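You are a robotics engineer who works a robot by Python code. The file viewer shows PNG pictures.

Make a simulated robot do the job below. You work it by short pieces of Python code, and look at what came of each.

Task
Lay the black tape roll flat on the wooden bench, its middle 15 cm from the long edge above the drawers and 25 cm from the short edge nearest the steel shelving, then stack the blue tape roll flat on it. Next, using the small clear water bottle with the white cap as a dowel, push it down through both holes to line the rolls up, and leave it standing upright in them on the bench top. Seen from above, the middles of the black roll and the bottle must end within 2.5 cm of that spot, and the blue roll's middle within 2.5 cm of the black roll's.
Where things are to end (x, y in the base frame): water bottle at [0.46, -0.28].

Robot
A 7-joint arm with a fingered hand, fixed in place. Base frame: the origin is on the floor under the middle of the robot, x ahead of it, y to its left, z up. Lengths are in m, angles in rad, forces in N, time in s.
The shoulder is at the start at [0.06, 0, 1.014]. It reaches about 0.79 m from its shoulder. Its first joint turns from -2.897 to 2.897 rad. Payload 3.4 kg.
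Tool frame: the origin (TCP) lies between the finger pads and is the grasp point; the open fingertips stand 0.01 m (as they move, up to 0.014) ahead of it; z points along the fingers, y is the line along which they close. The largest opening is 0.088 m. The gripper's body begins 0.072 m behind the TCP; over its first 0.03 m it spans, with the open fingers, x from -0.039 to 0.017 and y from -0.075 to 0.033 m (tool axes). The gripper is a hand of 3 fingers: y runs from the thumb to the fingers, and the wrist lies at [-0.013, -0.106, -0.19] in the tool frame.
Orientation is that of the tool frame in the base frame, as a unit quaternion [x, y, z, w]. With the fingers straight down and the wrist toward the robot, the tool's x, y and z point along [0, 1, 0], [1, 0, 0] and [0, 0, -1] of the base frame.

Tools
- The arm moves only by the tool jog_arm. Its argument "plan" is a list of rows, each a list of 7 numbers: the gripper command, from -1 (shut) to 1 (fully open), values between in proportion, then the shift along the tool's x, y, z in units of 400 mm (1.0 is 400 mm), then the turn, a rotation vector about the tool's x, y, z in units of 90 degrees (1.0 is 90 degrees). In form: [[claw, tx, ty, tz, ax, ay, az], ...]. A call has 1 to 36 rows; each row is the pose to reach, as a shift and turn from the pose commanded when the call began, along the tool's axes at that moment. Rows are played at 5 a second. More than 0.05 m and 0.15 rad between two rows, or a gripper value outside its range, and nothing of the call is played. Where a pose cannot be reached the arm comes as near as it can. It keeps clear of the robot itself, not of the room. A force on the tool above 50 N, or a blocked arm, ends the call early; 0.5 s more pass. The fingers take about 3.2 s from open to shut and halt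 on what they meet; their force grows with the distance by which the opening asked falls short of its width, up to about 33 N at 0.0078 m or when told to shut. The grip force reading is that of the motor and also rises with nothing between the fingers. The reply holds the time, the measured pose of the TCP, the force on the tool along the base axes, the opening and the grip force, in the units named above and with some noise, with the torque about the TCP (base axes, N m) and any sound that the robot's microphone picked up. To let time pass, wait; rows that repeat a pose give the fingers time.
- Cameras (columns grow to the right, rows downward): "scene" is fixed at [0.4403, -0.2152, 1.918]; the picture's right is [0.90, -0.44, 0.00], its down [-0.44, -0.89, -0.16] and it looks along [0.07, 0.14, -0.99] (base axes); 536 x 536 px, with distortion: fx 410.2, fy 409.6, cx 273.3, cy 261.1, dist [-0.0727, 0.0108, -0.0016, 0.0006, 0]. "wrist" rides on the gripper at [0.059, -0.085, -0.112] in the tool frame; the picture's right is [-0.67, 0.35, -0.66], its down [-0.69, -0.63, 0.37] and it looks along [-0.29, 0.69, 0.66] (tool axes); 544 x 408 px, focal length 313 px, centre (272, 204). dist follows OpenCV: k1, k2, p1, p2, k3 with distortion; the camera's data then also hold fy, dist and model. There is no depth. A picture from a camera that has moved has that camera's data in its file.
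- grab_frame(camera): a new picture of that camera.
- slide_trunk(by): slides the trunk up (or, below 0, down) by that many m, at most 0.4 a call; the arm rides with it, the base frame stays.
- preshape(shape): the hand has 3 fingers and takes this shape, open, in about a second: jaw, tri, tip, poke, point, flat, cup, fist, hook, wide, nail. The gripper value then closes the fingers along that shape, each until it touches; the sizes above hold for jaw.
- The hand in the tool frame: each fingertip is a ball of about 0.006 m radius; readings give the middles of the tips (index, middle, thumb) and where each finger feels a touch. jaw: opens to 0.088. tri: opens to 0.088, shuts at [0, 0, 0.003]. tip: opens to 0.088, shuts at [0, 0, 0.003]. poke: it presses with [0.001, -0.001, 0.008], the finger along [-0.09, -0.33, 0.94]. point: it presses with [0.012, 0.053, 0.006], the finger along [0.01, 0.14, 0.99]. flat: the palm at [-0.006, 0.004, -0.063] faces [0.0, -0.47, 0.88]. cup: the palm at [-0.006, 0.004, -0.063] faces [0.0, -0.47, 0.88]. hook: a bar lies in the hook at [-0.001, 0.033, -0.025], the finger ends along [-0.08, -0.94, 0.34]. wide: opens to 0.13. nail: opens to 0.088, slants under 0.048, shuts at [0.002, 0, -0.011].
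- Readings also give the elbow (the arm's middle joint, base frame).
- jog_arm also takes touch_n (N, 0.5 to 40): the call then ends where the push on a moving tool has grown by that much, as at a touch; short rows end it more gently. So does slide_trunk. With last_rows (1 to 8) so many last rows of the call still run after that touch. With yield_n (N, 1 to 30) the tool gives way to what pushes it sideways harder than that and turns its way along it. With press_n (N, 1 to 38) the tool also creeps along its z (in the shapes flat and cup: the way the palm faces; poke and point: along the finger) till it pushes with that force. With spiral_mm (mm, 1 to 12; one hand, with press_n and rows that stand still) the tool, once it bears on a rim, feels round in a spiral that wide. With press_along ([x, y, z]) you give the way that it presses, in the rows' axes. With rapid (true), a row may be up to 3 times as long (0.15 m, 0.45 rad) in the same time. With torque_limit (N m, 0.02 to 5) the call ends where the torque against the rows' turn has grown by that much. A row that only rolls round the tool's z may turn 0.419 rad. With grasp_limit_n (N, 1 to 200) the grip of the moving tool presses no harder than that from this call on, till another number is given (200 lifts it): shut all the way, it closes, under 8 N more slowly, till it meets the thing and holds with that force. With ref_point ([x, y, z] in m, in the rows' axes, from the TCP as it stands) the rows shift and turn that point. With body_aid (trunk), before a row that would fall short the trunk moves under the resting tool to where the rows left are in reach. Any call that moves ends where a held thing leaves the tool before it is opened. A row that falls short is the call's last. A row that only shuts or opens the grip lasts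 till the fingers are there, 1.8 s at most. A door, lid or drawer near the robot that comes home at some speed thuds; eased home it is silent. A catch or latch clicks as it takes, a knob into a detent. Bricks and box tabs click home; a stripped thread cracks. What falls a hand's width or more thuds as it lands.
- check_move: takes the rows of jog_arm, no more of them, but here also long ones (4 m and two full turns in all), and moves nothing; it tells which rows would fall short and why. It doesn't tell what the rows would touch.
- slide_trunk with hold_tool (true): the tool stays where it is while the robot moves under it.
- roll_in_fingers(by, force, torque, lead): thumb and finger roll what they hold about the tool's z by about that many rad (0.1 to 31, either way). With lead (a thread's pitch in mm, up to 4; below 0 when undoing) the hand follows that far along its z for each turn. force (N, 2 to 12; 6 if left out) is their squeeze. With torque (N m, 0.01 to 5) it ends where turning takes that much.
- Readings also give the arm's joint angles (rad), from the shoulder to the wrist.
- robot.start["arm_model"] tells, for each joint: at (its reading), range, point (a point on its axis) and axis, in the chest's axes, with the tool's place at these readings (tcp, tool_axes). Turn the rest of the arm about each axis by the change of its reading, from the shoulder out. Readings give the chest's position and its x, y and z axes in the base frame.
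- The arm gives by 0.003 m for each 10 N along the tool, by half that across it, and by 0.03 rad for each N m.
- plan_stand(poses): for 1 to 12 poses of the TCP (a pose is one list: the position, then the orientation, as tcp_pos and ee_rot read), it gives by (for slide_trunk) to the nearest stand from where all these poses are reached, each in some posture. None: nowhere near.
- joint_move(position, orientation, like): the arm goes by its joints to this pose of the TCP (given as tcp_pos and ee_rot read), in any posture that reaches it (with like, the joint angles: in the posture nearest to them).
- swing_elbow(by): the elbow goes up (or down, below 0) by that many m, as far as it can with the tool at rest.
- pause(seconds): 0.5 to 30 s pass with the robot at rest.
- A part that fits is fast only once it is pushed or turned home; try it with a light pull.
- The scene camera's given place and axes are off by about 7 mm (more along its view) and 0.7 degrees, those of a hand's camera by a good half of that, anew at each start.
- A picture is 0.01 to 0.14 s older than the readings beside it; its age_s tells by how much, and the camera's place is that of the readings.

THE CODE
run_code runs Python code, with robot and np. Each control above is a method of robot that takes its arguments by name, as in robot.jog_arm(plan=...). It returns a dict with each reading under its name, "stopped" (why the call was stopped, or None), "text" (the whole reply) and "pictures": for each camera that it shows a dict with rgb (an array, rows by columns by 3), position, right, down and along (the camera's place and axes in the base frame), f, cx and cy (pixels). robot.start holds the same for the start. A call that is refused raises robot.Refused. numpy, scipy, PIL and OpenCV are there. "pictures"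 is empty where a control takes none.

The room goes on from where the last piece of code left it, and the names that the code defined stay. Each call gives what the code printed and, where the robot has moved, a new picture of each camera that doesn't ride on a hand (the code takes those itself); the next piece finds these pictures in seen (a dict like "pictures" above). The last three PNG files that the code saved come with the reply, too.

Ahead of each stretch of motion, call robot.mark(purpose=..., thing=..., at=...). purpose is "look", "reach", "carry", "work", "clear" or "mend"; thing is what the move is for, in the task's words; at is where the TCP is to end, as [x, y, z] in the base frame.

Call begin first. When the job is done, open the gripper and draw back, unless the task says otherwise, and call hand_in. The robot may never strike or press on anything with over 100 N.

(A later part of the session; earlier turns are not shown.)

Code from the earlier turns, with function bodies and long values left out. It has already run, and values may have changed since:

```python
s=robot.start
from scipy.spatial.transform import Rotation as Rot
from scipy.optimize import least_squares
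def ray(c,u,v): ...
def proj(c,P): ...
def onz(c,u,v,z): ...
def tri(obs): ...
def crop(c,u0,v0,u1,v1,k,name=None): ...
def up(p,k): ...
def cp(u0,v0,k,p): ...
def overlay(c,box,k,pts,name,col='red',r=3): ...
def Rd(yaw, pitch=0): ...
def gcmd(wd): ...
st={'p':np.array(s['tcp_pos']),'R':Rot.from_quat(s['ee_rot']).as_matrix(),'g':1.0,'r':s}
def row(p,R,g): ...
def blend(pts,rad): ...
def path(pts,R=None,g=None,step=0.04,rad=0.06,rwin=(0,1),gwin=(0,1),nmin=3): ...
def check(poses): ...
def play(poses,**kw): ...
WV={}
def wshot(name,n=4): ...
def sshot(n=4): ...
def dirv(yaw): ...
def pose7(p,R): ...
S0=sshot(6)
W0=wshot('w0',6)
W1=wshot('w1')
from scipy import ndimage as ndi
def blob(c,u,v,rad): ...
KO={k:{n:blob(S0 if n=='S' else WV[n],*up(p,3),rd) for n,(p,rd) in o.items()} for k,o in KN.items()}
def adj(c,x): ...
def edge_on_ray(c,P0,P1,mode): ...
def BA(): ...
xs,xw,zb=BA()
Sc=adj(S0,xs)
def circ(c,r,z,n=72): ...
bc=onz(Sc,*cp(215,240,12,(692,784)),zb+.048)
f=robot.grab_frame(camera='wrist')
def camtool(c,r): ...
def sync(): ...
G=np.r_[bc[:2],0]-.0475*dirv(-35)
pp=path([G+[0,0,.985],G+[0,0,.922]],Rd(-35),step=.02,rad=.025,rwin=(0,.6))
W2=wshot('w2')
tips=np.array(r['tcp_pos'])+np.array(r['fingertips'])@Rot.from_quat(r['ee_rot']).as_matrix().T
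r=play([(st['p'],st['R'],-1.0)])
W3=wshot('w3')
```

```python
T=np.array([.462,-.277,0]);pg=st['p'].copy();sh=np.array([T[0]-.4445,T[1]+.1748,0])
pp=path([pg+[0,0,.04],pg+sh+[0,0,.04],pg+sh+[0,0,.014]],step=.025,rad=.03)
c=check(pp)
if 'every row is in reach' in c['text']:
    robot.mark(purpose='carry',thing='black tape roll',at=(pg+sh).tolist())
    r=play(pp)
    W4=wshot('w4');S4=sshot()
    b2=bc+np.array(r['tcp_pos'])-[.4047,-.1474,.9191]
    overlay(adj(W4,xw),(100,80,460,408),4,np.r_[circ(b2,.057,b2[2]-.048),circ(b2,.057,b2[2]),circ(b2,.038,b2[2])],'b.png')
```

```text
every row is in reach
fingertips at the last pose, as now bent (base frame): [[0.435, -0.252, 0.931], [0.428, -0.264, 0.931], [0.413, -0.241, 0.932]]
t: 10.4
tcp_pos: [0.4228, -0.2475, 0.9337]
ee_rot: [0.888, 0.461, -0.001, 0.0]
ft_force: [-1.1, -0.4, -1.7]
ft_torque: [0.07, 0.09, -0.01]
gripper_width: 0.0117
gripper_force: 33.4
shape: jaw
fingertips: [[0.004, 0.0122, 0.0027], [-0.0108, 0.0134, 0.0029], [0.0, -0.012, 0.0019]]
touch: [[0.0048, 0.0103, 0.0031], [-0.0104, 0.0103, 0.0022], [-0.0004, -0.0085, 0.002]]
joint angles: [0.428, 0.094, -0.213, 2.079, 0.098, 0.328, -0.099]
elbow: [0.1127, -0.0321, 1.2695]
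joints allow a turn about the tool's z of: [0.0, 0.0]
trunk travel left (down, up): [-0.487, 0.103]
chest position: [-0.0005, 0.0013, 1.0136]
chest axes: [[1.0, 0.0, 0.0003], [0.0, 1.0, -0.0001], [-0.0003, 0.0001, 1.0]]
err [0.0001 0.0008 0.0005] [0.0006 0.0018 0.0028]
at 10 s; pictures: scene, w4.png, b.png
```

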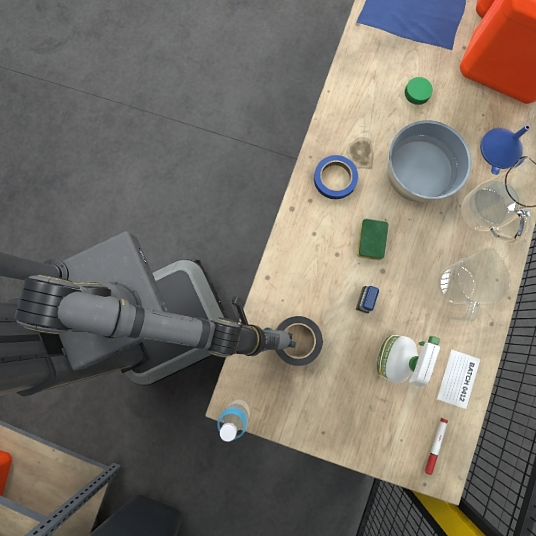

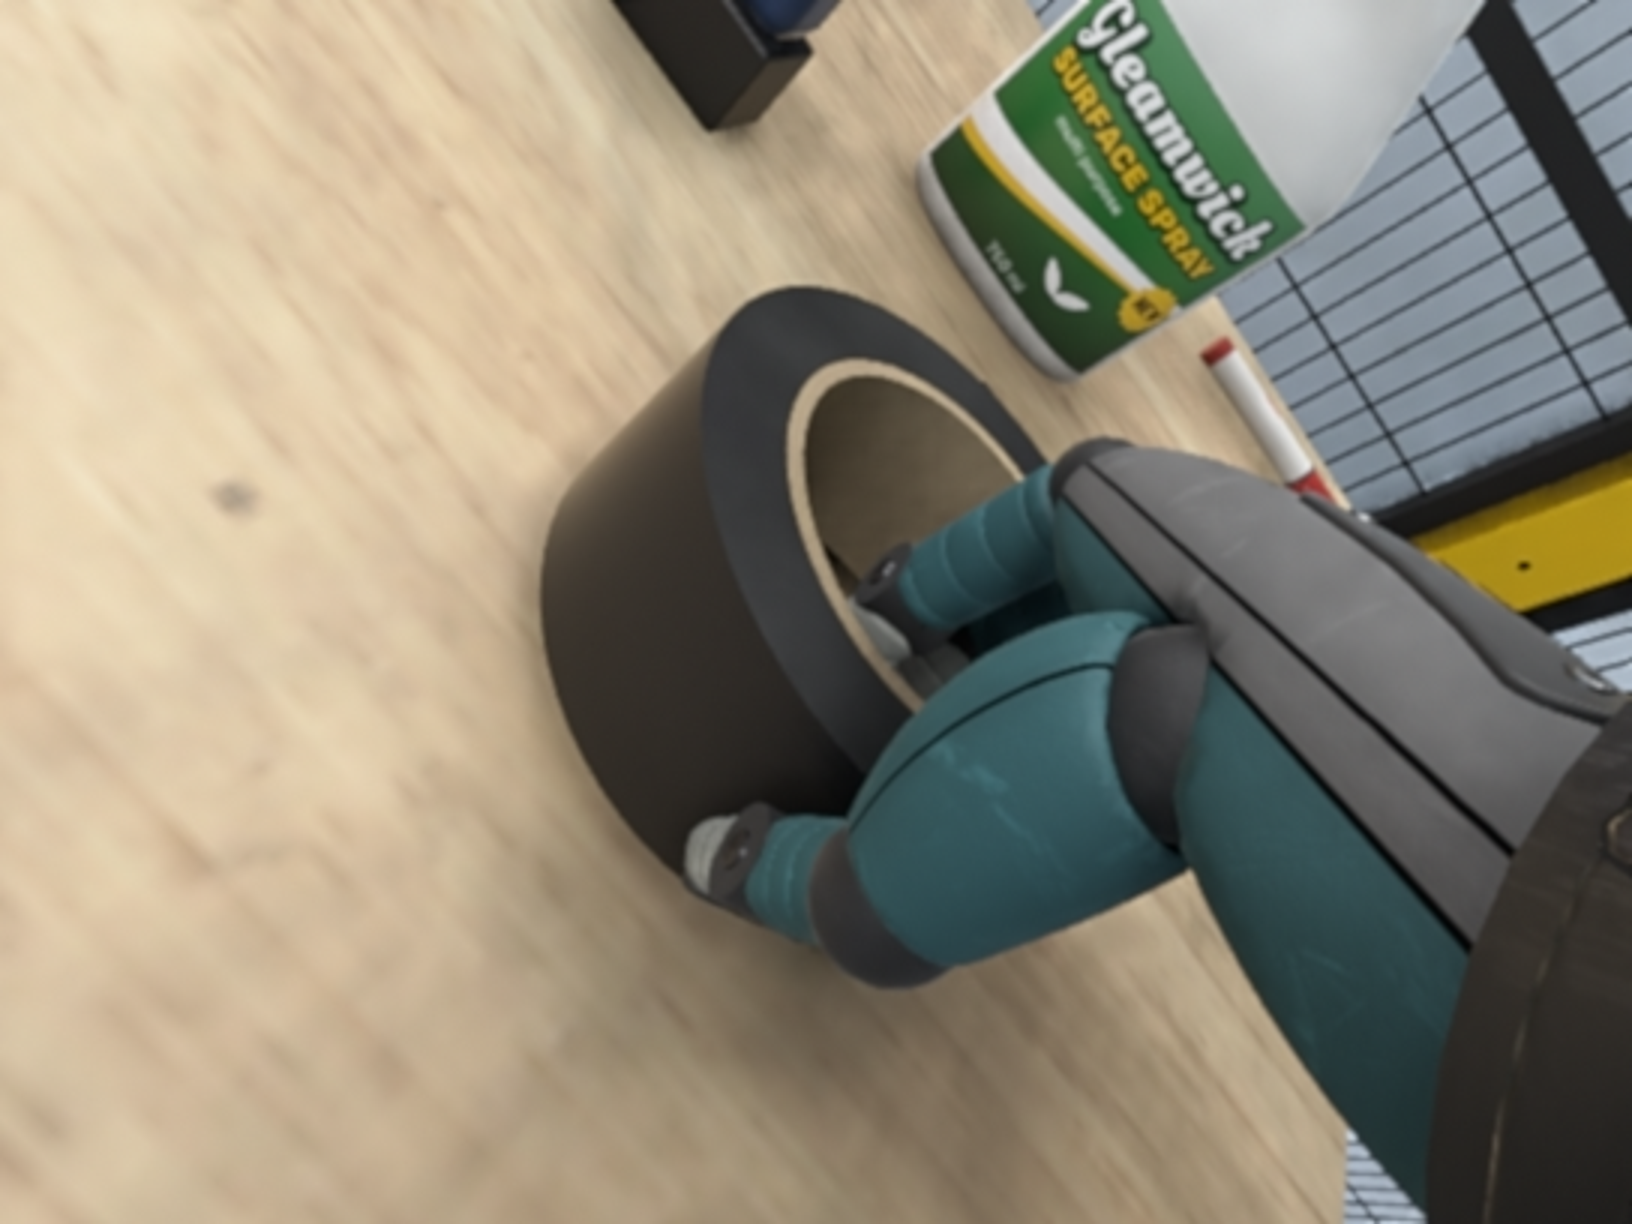

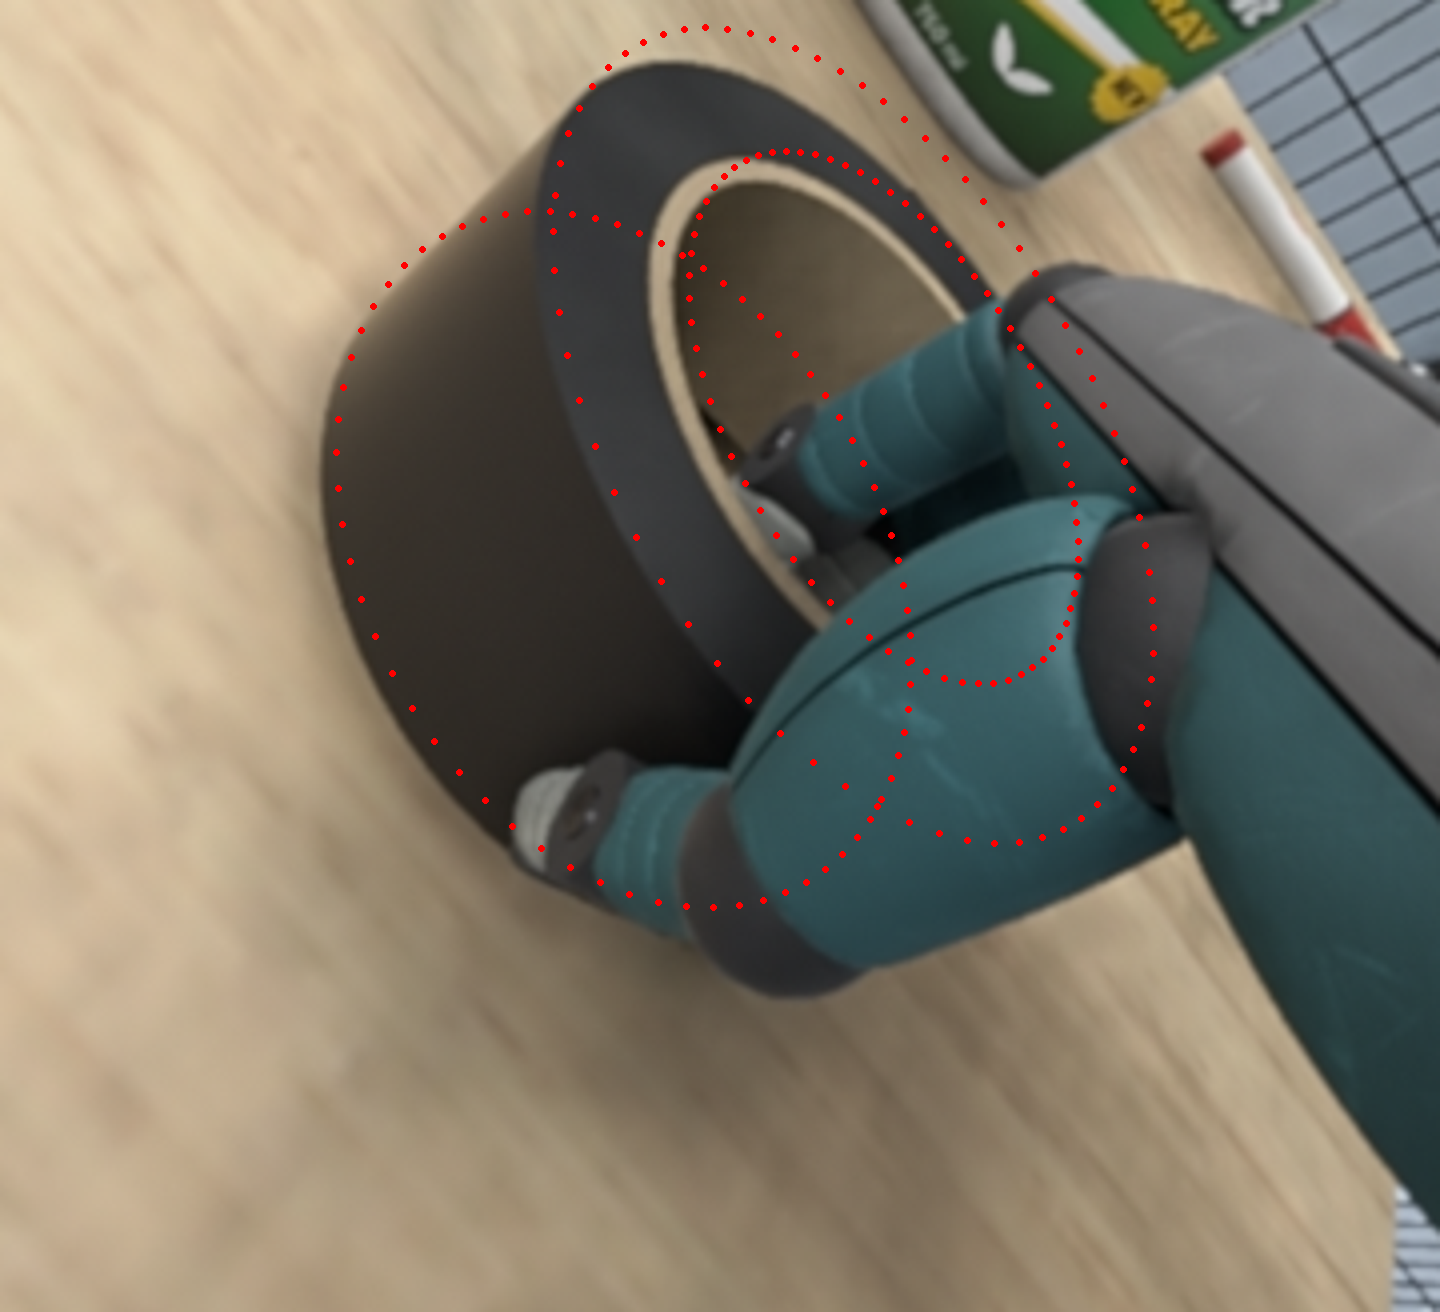

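```python
del WV['w4']
r=play(path([pg+sh+[0,0,.0003]],step=.006),touch_n=9)
W5=wshot('w5');del WV['w5']
b2=np.r_[T[:2],zb+.048]
overlay(adj(W5,xw),(100,80,460,408),4,np.r_[circ(b2,.057,b2[2]-.048),circ(b2,.057,b2[2]),circ(b2,.038,b2[2])],'b.png')
import os;os.remove('w5.png')
```

```text
t: 11.7
tcp_pos: [0.422, -0.2476, 0.9207]
ee_rot: [0.888, 0.46, 0.001, 0.001]
ft_force: [-0.8, -0.4, -0.1]
ft_torque: [-0.01, -0.03, -0.02]
gripper_width: 0.0117
gripper_force: 32.8
shape: jaw
fingertips: [[0.004, 0.0122, 0.0027], [-0.0108, 0.0134, 0.0029], [0.0, -0.012, 0.0019]]
touch: [[0.0054, 0.0091, 0.0029], [-0.0118, 0.0105, 0.0038], [-0.0001, -0.0098, 0.0025]]
joint angles: [0.436, 0.117, -0.204, 2.098, 0.124, 0.283, -0.124]
elbow: [0.1133, -0.0332, 1.27]
joints allow a turn about the tool's z of: [0.0, 0.0]
trunk travel left (down, up): [-0.487, 0.103]
chest position: [-0.0006, 0.0014, 1.0136]
chest axes: [[1.0, 0.0, 0.0004], [0.0, 1.0, -0.0002], [-0.0004, 0.0002, 1.0]]
err [-0.0007  0.0007  0.0012] [ 0.0006 -0.0027  0.001 ]
at 12 s; pictures: scene, b.png
```

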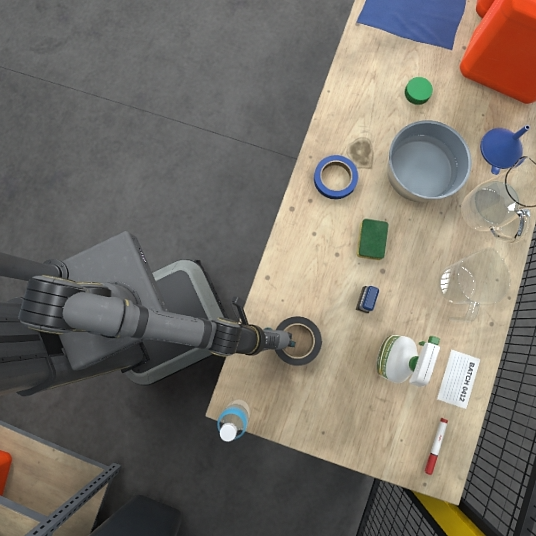

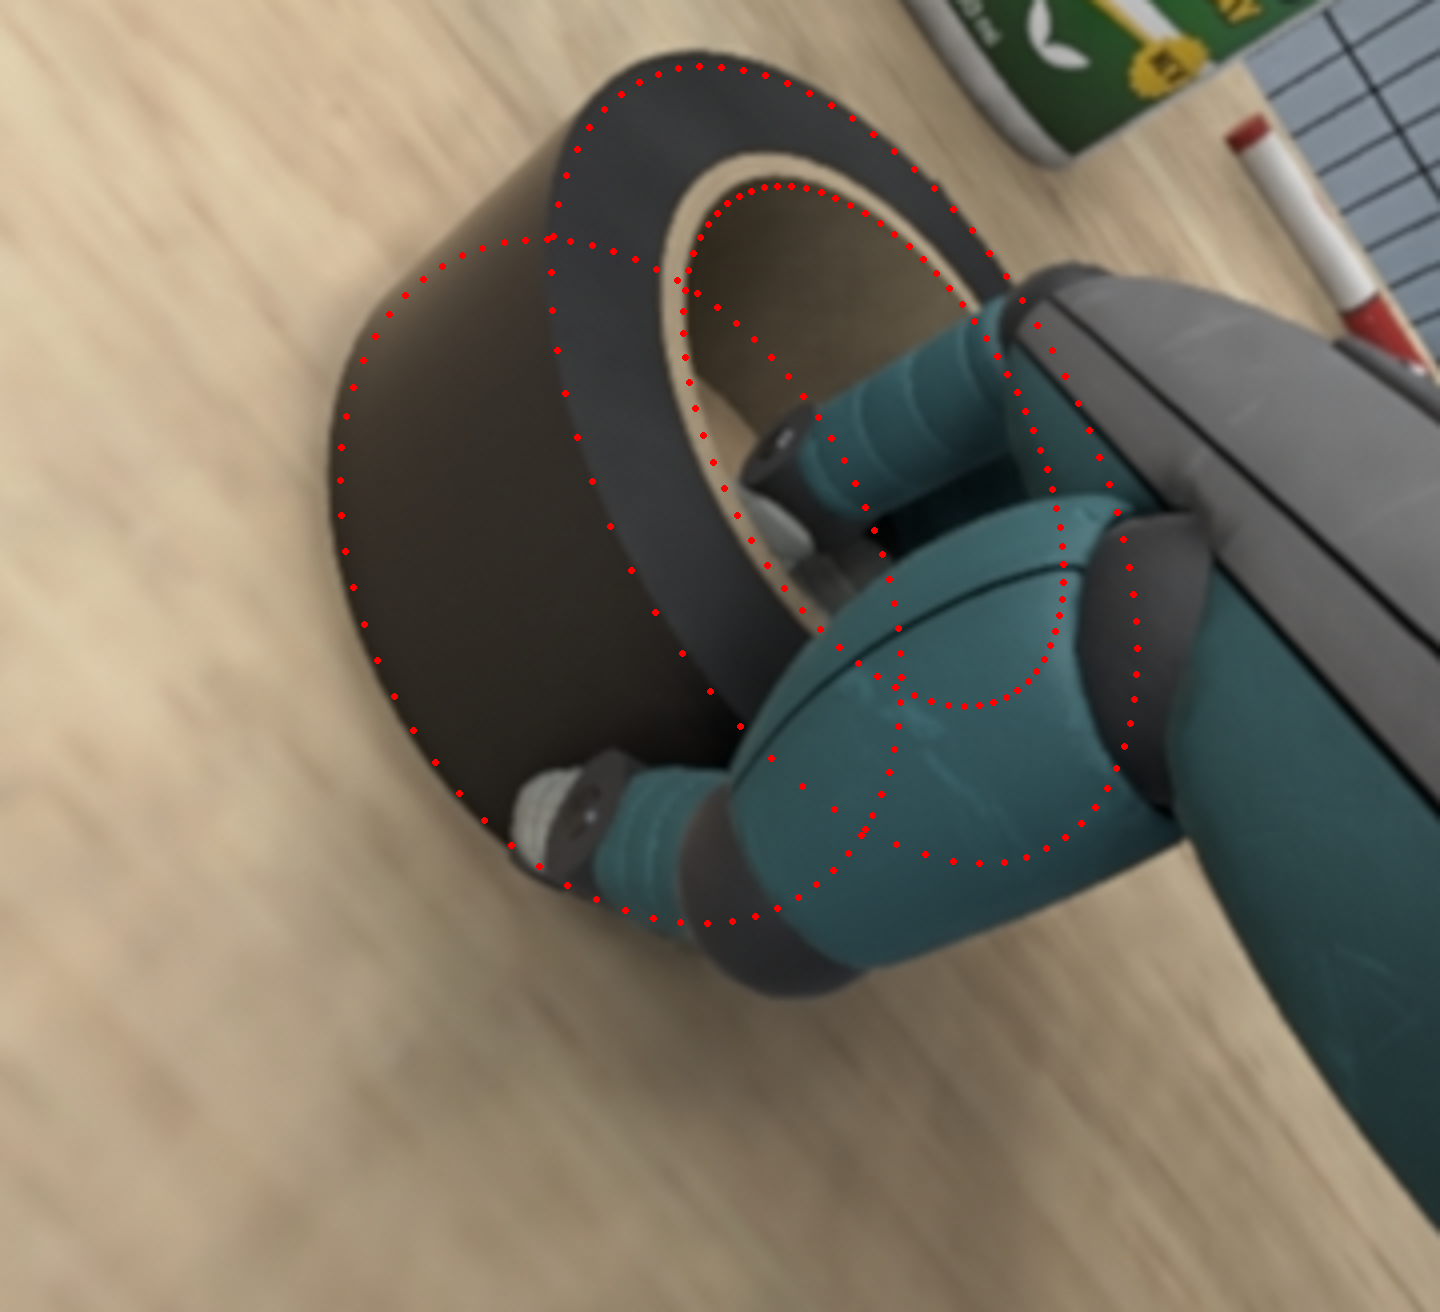

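```python
robot.mark(purpose='clear',thing='black tape roll',at=(st['p']+[0,0,.085]).tolist())
r=play([(st['p'],st['R'],gcmd(.052))])
if r['gripper_width']>.04:
    z0=r['chest position'][2]
    r=robot.slide_trunk(by=.085);st['r']=r;print(r['text']);st['p']=st['p']+[0,0,.085]
    W6=wshot('w6');S6=sshot()
    bl=onz(Sc,*cp(295,135,12,(495,488)),zb+.024);print('blue',bl, np.abs(S6['rgb'].astype(int)-S0['rgb'])[150:205,310:365].max())
    YB=0
    GB=np.r_[bl[:2],0]-.047*dirv(YB)
    pp=path([GB+[-.02,-.02,1.015],GB+[0,0,.97]],Rd(YB),step=.045,rad=.08)
    c=check(pp)
    if 'every row is in reach' in c['text'] and r['tcp_pos'][2]>.99:
        robot.mark(purpose='reach',thing='blue tape roll',at=[GB[0],GB[1],.911])
        r=play(pp)
        W7=wshot('w7');S7=sshot()
        overlay(adj(W7,xw),(100,80,460,408),4,np.r_[circ(bl,.056,zb),circ(bl,.056,bl[2]),circ(bl,.038,bl[2])],'b.png')
```

```text
t: 13.2
tcp_pos: [0.4223, -0.2483, 0.9195]
ee_rot: [0.888, 0.46, 0.001, 0.001]
ft_force: [-0.4, 0.0, 0.6]
mean force: [0.02, 0.16, -0.53]
ft_torque: [0.0, 0.02, -0.02]
gripper_width: 0.0515
gripper_force: 0.1
shape: jaw
fingertips: [[0.0048, 0.0323, 0.0036], [-0.0086, 0.0321, 0.0033], [0.0002, -0.0329, 0.0034]]
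joint angles: [0.436, 0.119, -0.204, 2.1, 0.126, 0.279, -0.126]
elbow: [0.1133, -0.0332, 1.27]
joints allow a turn about the tool's z of: [0.0, 0.0]
trunk travel left (down, up): [-0.487, 0.103]
chest position: [-0.0007, 0.0014, 1.0136]
chest axes: [[1.0, 0.0, 0.0005], [0.0, 1.0, -0.0002], [-0.0005, 0.0002, 1.0]]
err [-0.0004  0.      0.    ] [ 0.0006 -0.0027  0.001 ]
t: 14.7
tcp_pos: [0.4224, -0.2488, 1.0036]
ee_rot: [0.888, 0.46, 0.0, 0.001]
ft_force: [0.1, -0.1, 0.1]
ft_torque: [-0.01, 0.05, -0.02]
gripper_width: 0.0521
gripper_force: 0.1
shape: jaw
fingertips: [[0.0048, 0.0323, 0.0036], [-0.0086, 0.0321, 0.0033], [0.0002, -0.0329, 0.0034]]
joint angles: [0.431, 0.12, -0.209, 2.1, 0.129, 0.278, -0.129]
elbow: [0.1192, -0.0327, 1.3541]
trunk travel left (down, up): [-0.572, 0.018]
chest position: [-0.0005, 0.0004, 1.098]
chest axes: [[1.0, 0.0, 0.0004], [0.0, 1.0, -0.0002], [-0.0004, 0.0002, 1.0]]
blue [0.73576246 0.0547443  0.92000254] 15
every row is in reach
fingertips at the last pose, as now bent (base frame): [[0.721, 0.059, 0.965], [0.721, 0.045, 0.966], [0.656, 0.055, 0.967]]
t: 18.2
tcp_pos: [0.69, 0.0555, 0.9696]
ee_rot: [0.709, 0.705, -0.001, -0.002]
ft_force: [-0.5, -0.8, 0.0]
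ft_torque: [-0.03, 0.01, 0.01]
gripper_width: 0.0521
gripper_force: 0.1
shape: jaw
fingertips: [[0.0048, 0.0323, 0.0036], [-0.0086, 0.0321, 0.0033], [0.0002, -0.0329, 0.0034]]
joint angles: [-0.075, 0.883, 0.009, 1.049, -0.105, 0.572, 0.152]
elbow: [0.2819, 0.0175, 1.2383]
joints allow a turn about the tool's z of: [0.873, -0.698]
trunk travel left (down, up): [-0.572, 0.018]
chest position: [0.001, 0.001, 1.0976]
chest axes: [[1.0, 0.0, -0.0002], [0.0, 1.0, -0.0006], [0.0002, 0.0006, 1.0]]
err [ 0.0012  0.0008 -0.0004] [ 0.0014  0.0042 -0.0057]
at 18 s; pictures: scene, w6.png, w7.png, b.png
```

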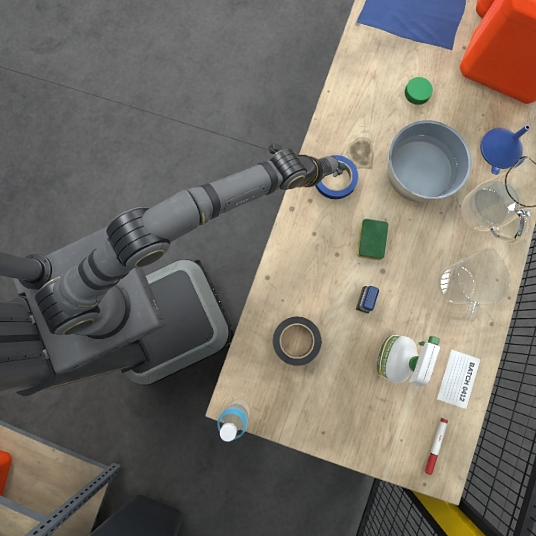

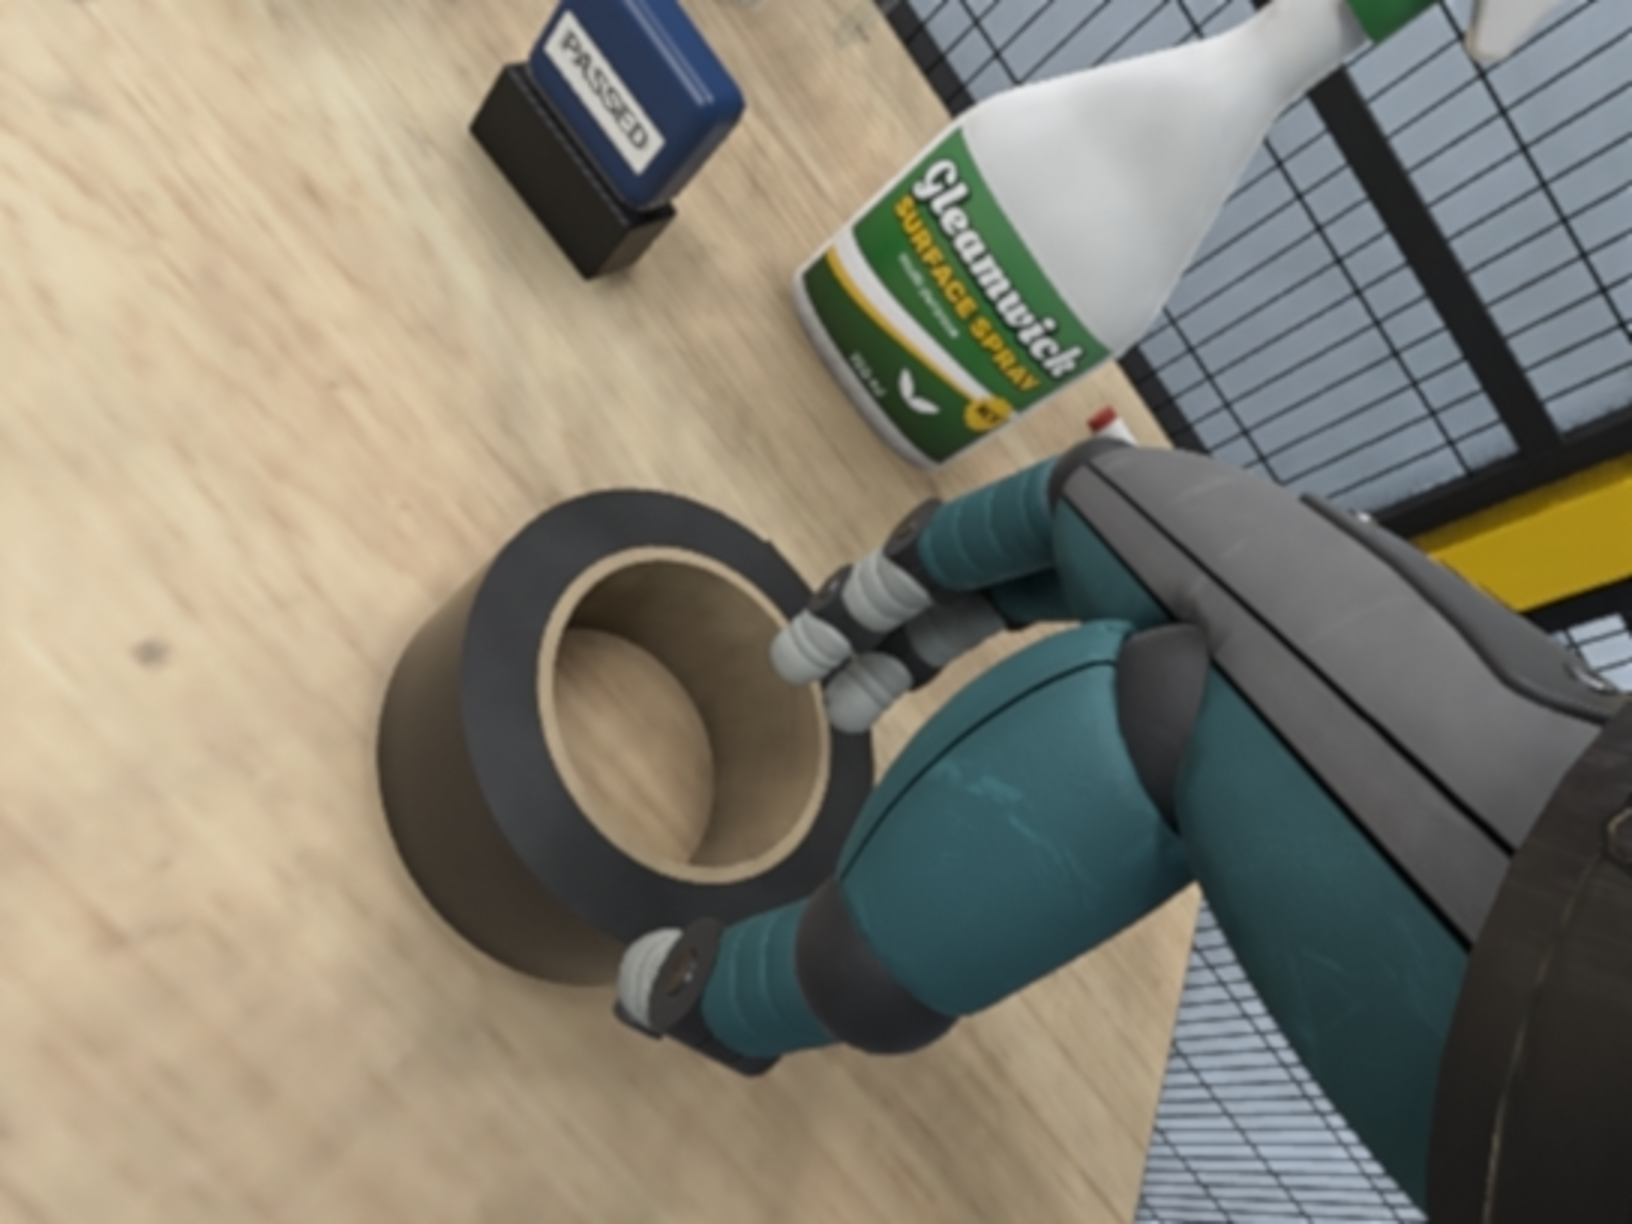

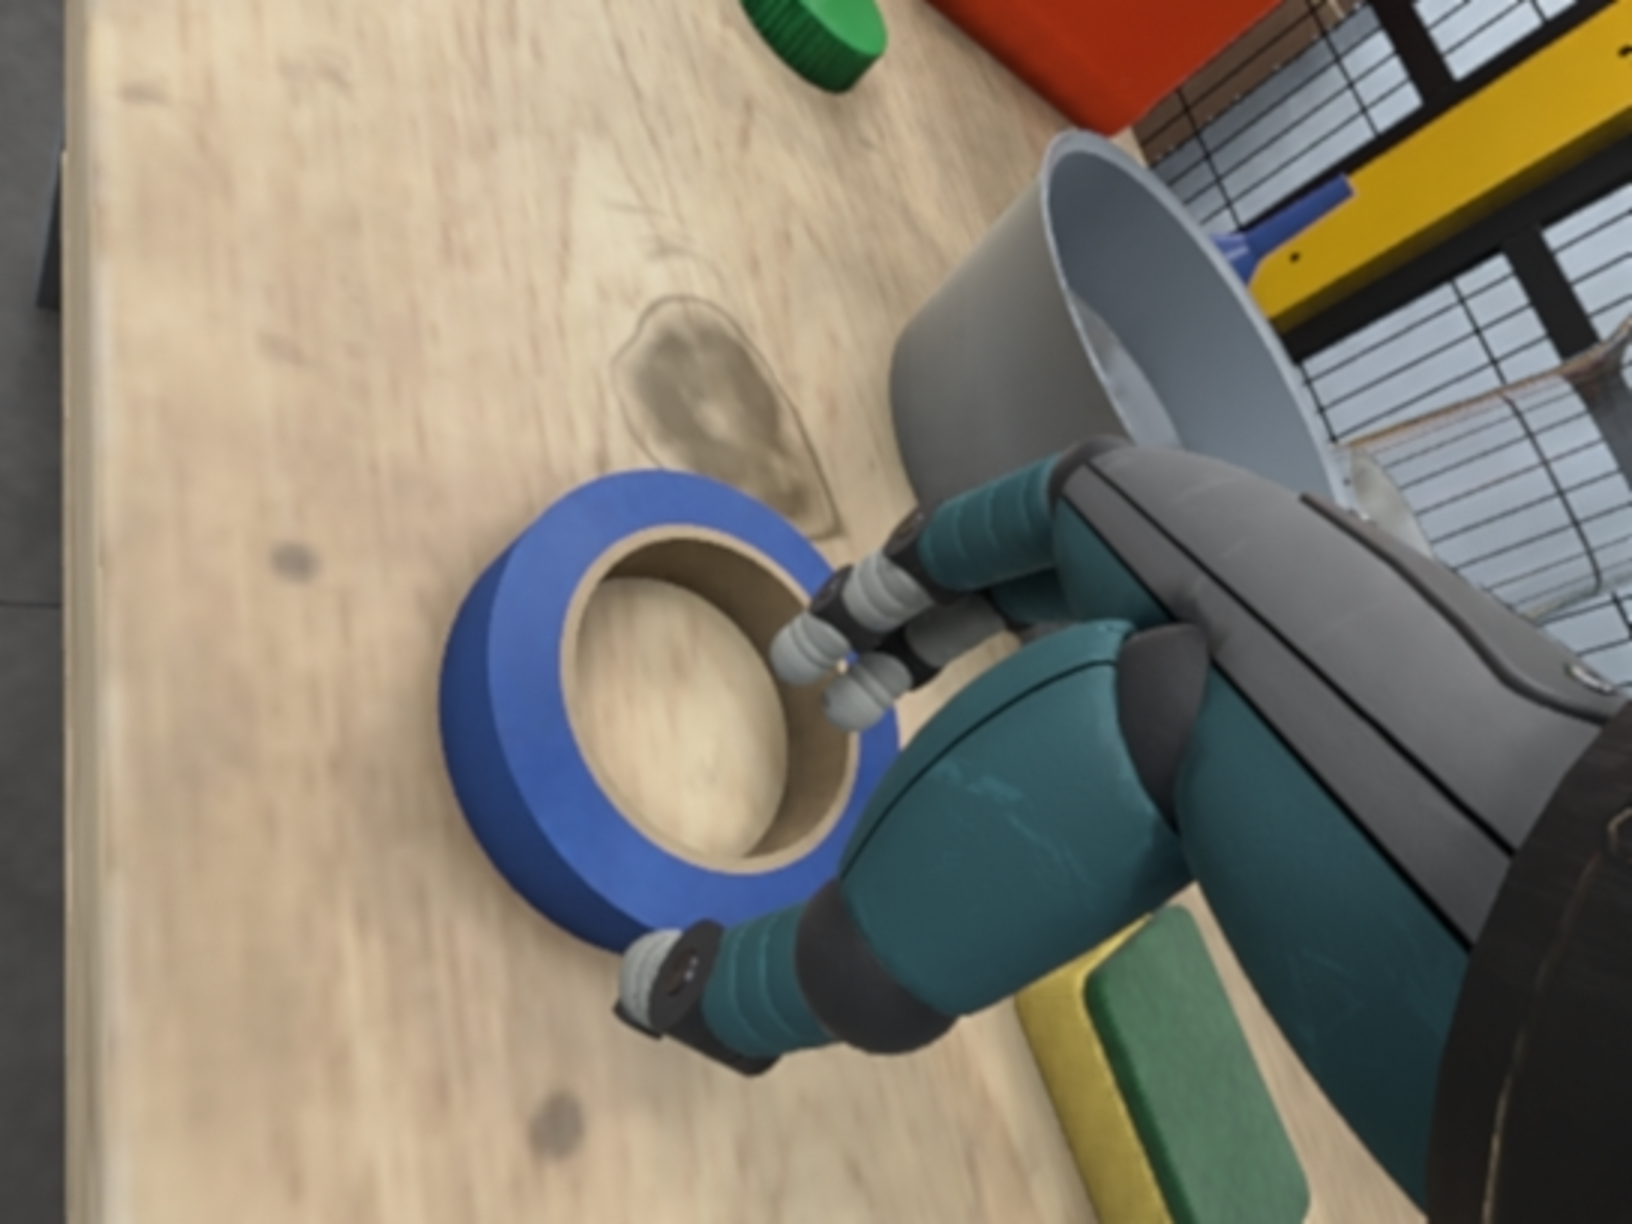

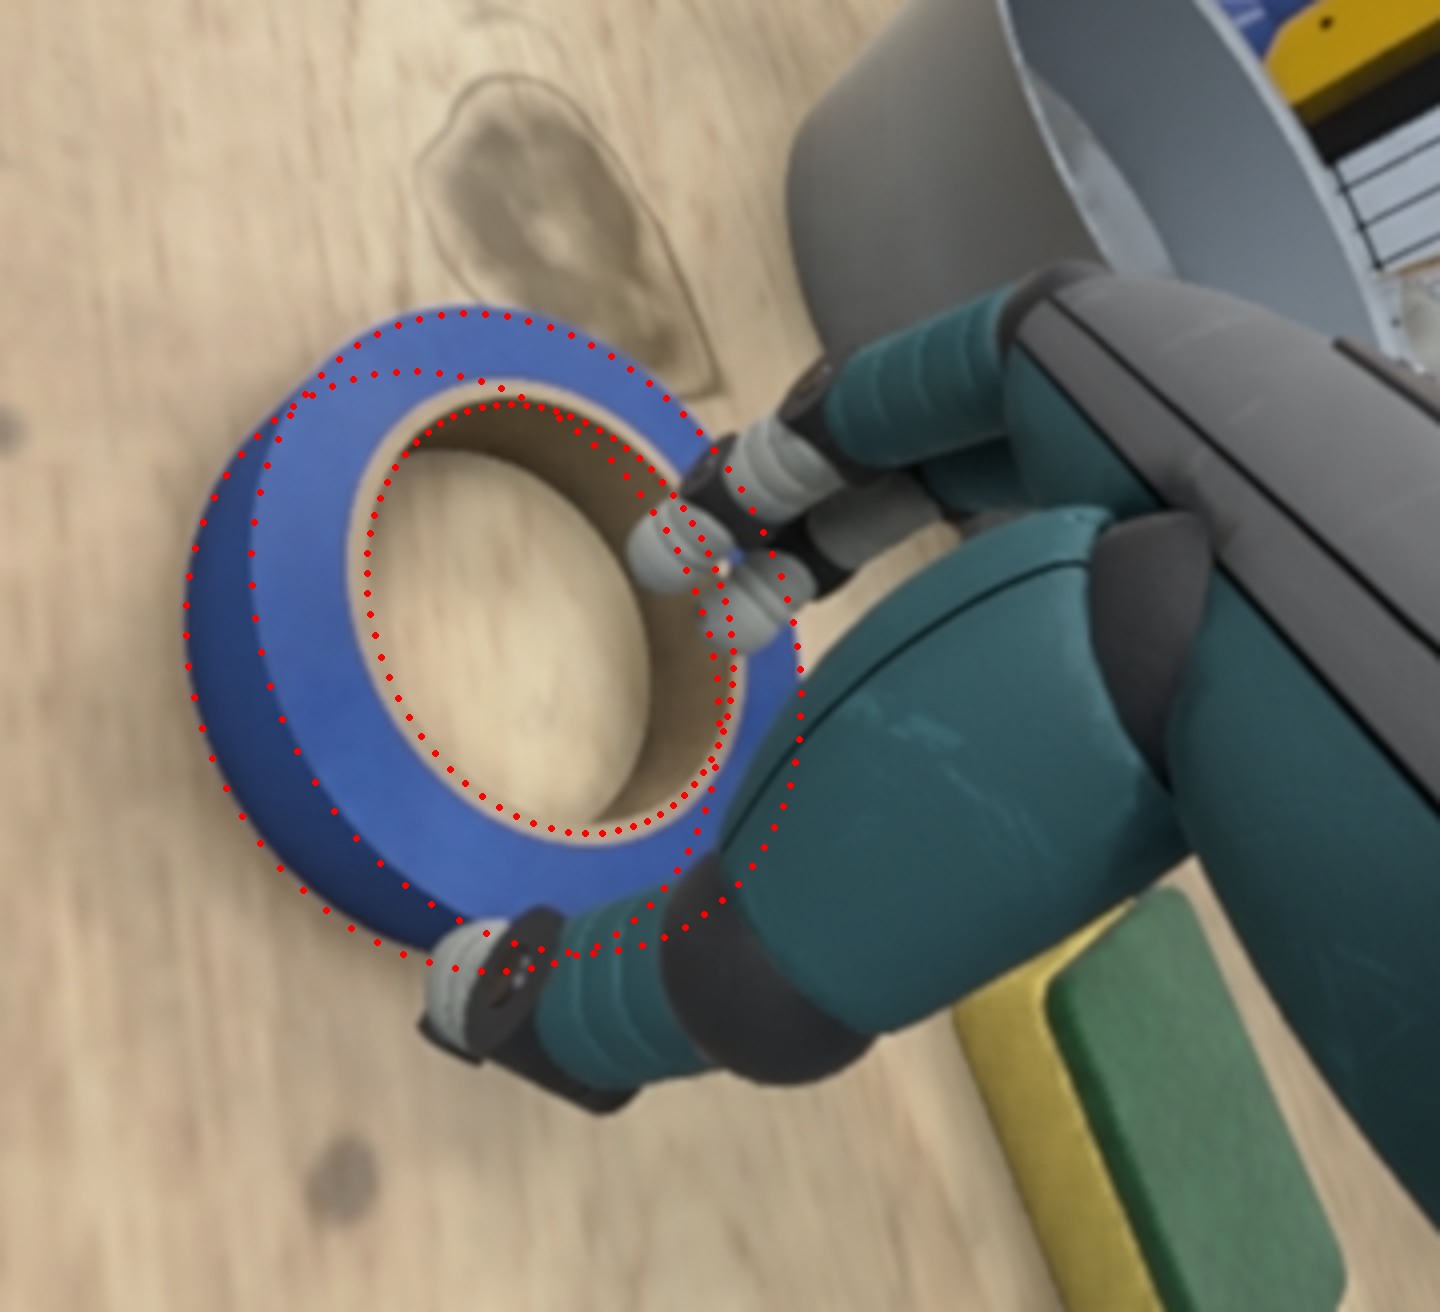

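```python
KO['d']['w7']=blob(W7,*up((293,561),3),11);KO['b']['w7']=blob(W7,*up((557,1126),3),15)
KO['h']['w2']=blob(W2,*up((478,472),3),15);KO['h']['S']=blob(S7,*KO['h']['S'],4)
KO['i']={'S':blob(S7,*cp(215,240,12,(810,722)),3),'w6':blob(W6,*up((150,653),3),8)}
xs,xw,zb=BA();Sc=adj(S0,xs)
C=onz(Sc,*cp(195,380,12,(120,436)),zb);L=onz(Sc,*up((1063,2),3),zb);Sh=onz(Sc,*up((1379,1515),3),zb)
e1=(L-C)/np.linalg.norm(L-C); e2=(Sh-C)/np.linalg.norm(Sh-C);print('target',C+.25*e1+.15*e2,np.linalg.norm(Sh-C))
def ringpts(c,cen,r,z,score,sign,dr=.005,n=90,thr=8):
    img=score(c['rgb'].astype(float));out=[]
    for a in np.linspace(0,2*np.pi,n,endpoint=False):
        rr=np.linspace(r-dr,r+dr,61);P=np.c_[cen[0]+rr*np.cos(a),cen[1]+rr*np.sin(a),np.full(61,z)]
        uv=proj(c,P);v=ndi.map_coordinates(img,[uv[:,1],uv[:,0]],order=3)
        g=sign*ndi.gaussian_filter1d(v,2,order=1);i=g.argmax()
        if 3<i<57 and g[i]*10>thr: out.append(uv[i])
    return np.array(out)
def fitcirc(c,uv,z):
    P=np.array([onz(c,*p,z)[:2] for p in uv]);m=P.mean(0)
    o=least_squares(lambda x:np.linalg.norm(P-x[:2],axis=1)-x[2],[*m,np.linalg.norm(P-m,axis=1).mean()])
    o=least_squares(lambda x:np.linalg.norm(P-x[:2],axis=1)-x[2],o.x,loss='cauchy',f_scale=.0003,x_scale=.001,gtol=1e-15,ftol=1e-12)
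    return o.x.round(4),len(P),np.median(np.abs(o.fun)).round(4)
gray=lambda a:a.mean(2);blue=lambda a:a[...,2]-a[...,0]
for nm,c,cen,z,sc,sg in [('black w6',adj(W6,xw),T,zb+.048,gray,-1),('black S',adj(S7,xs),T,zb+.048,gray,-1),('blue w7',adj(W7,xw),bl,zb+.024,blue,1),('blue S',Sc,bl,zb+.024,blue,1)]:
    print(nm,fitcirc(c,ringpts(c,cen,.041,z,sc,sg),z),fitcirc(c,ringpts(c,cen,.056,z,sc,-sg),z))
```

```text
cost 3.8351919967650203 
scene [-0.0033  0.004  -0.0073 -0.0059 -0.0096 -0.0084] 
wrist [-0.0009 -0.0009  0.0008  0.0022  0.0002  0.0024] 
zb 0.8955 0.0036
a [0.5978 0.0313] [-0.019  -0.0049] [0.0022 0.0022]
b [0.6507 0.0308] [-0.0191 -0.0044] [0.0022 0.0022]
c [ 0.6201 -0.0529] [-0.0183 -0.0042] [0.0023 0.0024]
d [0.705  0.1384] [-0.0207 -0.0046] [0.0024 0.0022]
e [0.8353 0.2888] [-0.0242 -0.0051] [0.0028 0.0026]
f [ 0.6485 -0.1264] [-0.0178 -0.0035] [0.0025 0.0026]
g [ 0.7338 -0.2144] [-0.0176 -0.0017] [0.0029 0.003 ]
h [ 0.4637 -0.1032] [-0.0167 -0.0051] [0.002  0.0023]
i [ 0.4728 -0.1713] [-0.0163 -0.0049] [0.0021 0.0023]
target [ 0.46246604 -0.27285185  0.89551535] 0.6516326303222868
black w6 (array([ 0.4607, -0.2744,  0.0411]), 90, np.float64(0.0001)) (array([ 0.4605, -0.2741,  0.0571]), 60, np.float64(0.0002))
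black S (array([ 0.4603, -0.274 ,  0.0411]), 90, np.float64(0.0001)) (array([ 0.4604, -0.2742,  0.0573]), 90, np.float64(0.0002))
blue w7 (array([0.7369, 0.0557, 0.0416]), 80, np.float64(0.0)) (array([0.7367, 0.0556, 0.0564]), 60, np.float64(0.0001))
blue S (array([0.736 , 0.0564, 0.0413]), 90, np.float64(0.0002)) (array([0.7356, 0.0557, 0.0562]), 90, np.float64(0.0003))
at 18 s; pictures: none, as the robot has not moved
```

```python
BK=np.array([.4606,-.2743,zb+.048]);bl=np.array([.7368,.0557,zb+.024])
r=play(path([[.6893,.0552,.912]],step=.018))
W8=wshot('w8');del WV['w8'];c=adj(W8,xw)
fc=fitcirc(c,ringpts(c,bl,.041,bl[2],blue,1),bl[2]);print(fc)
if not r['stopped'] and np.linalg.norm(fc[0][:2]-bl[:2])<.005 and abs(r['ft_force'][2])<3:
    r=play([(st['p'],st['R'],-1.0)])
    W9=wshot('w9');del WV['w9'];c=adj(W9,xw);r9=r
    print(fitcirc(c,ringpts(c,bl,.041,bl[2],blue,1),bl[2]))
```

```text
t: 20.2
tcp_pos: [0.688, 0.0552, 0.9119]
ee_rot: [0.709, 0.705, 0.0, -0.003]
ft_force: [0.4, 0.0, -0.6]
ft_torque: [0.02, -0.02, 0.02]
gripper_width: 0.0521
gripper_force: 0.0
shape: jaw
fingertips: [[0.0048, 0.0323, 0.0036], [-0.0086, 0.0321, 0.0033], [0.0002, -0.0329, 0.0034]]
joint angles: [-0.082, 0.974, -0.003, 1.082, -0.108, 0.447, 0.168]
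elbow: [0.2946, 0.0188, 1.2157]
joints allow a turn about the tool's z of: [0.873, -0.873]
trunk travel left (down, up): [-0.572, 0.018]
chest position: [0.001, 0.001, 1.0976]
chest axes: [[1.0, 0.0, -0.0002], [0.0, 1.0, -0.0006], [0.0002, 0.0006, 1.0]]
err [-0.0013  0.     -0.0001] [ 0.0042  0.0042 -0.0057]
(array([0.7357, 0.055 , 0.0417]), 59, np.float64(0.0001))
t: 22.6
tcp_pos: [0.6879, 0.055, 0.9121]
ee_rot: [0.709, 0.705, 0.0, -0.002]
ft_force: [-0.2, -0.7, 0.1]
mean force: [-0.01, -0.22, 0.09]
ft_torque: [-0.05, 0.0, -0.03]
gripper_width: 0.0075
gripper_force: 32.6
shape: jaw
fingertips: [[0.0049, 0.0093, 0.0032], [-0.009, 0.0097, 0.0036], [0.0007, -0.0127, 0.0016]]
touch: [[0.0062, 0.0062, 0.0024], [-0.01, 0.0071, 0.0025], [0.0005, -0.0097, 0.0023]]
joint angles: [-0.082, 0.972, -0.003, 1.086, -0.108, 0.445, 0.168]
elbow: [0.2946, 0.0188, 1.2157]
joints allow a turn about the tool's z of: [0.873, -0.873]
trunk travel left (down, up): [-0.572, 0.018]
chest position: [0.001, 0.001, 1.0976]
chest axes: [[1.0, 0.0, -0.0002], [0.0, 1.0, -0.0006], [0.0002, 0.0006, 1.0]]
err [-0.0014 -0.0002  0.0001] [ 0.0028  0.0028 -0.0057]
(array([0.7343, 0.0543, 0.0416]), 55, np.float64(0.0001))
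at 23 s; pictures: scene, w8.png, w9.png
```

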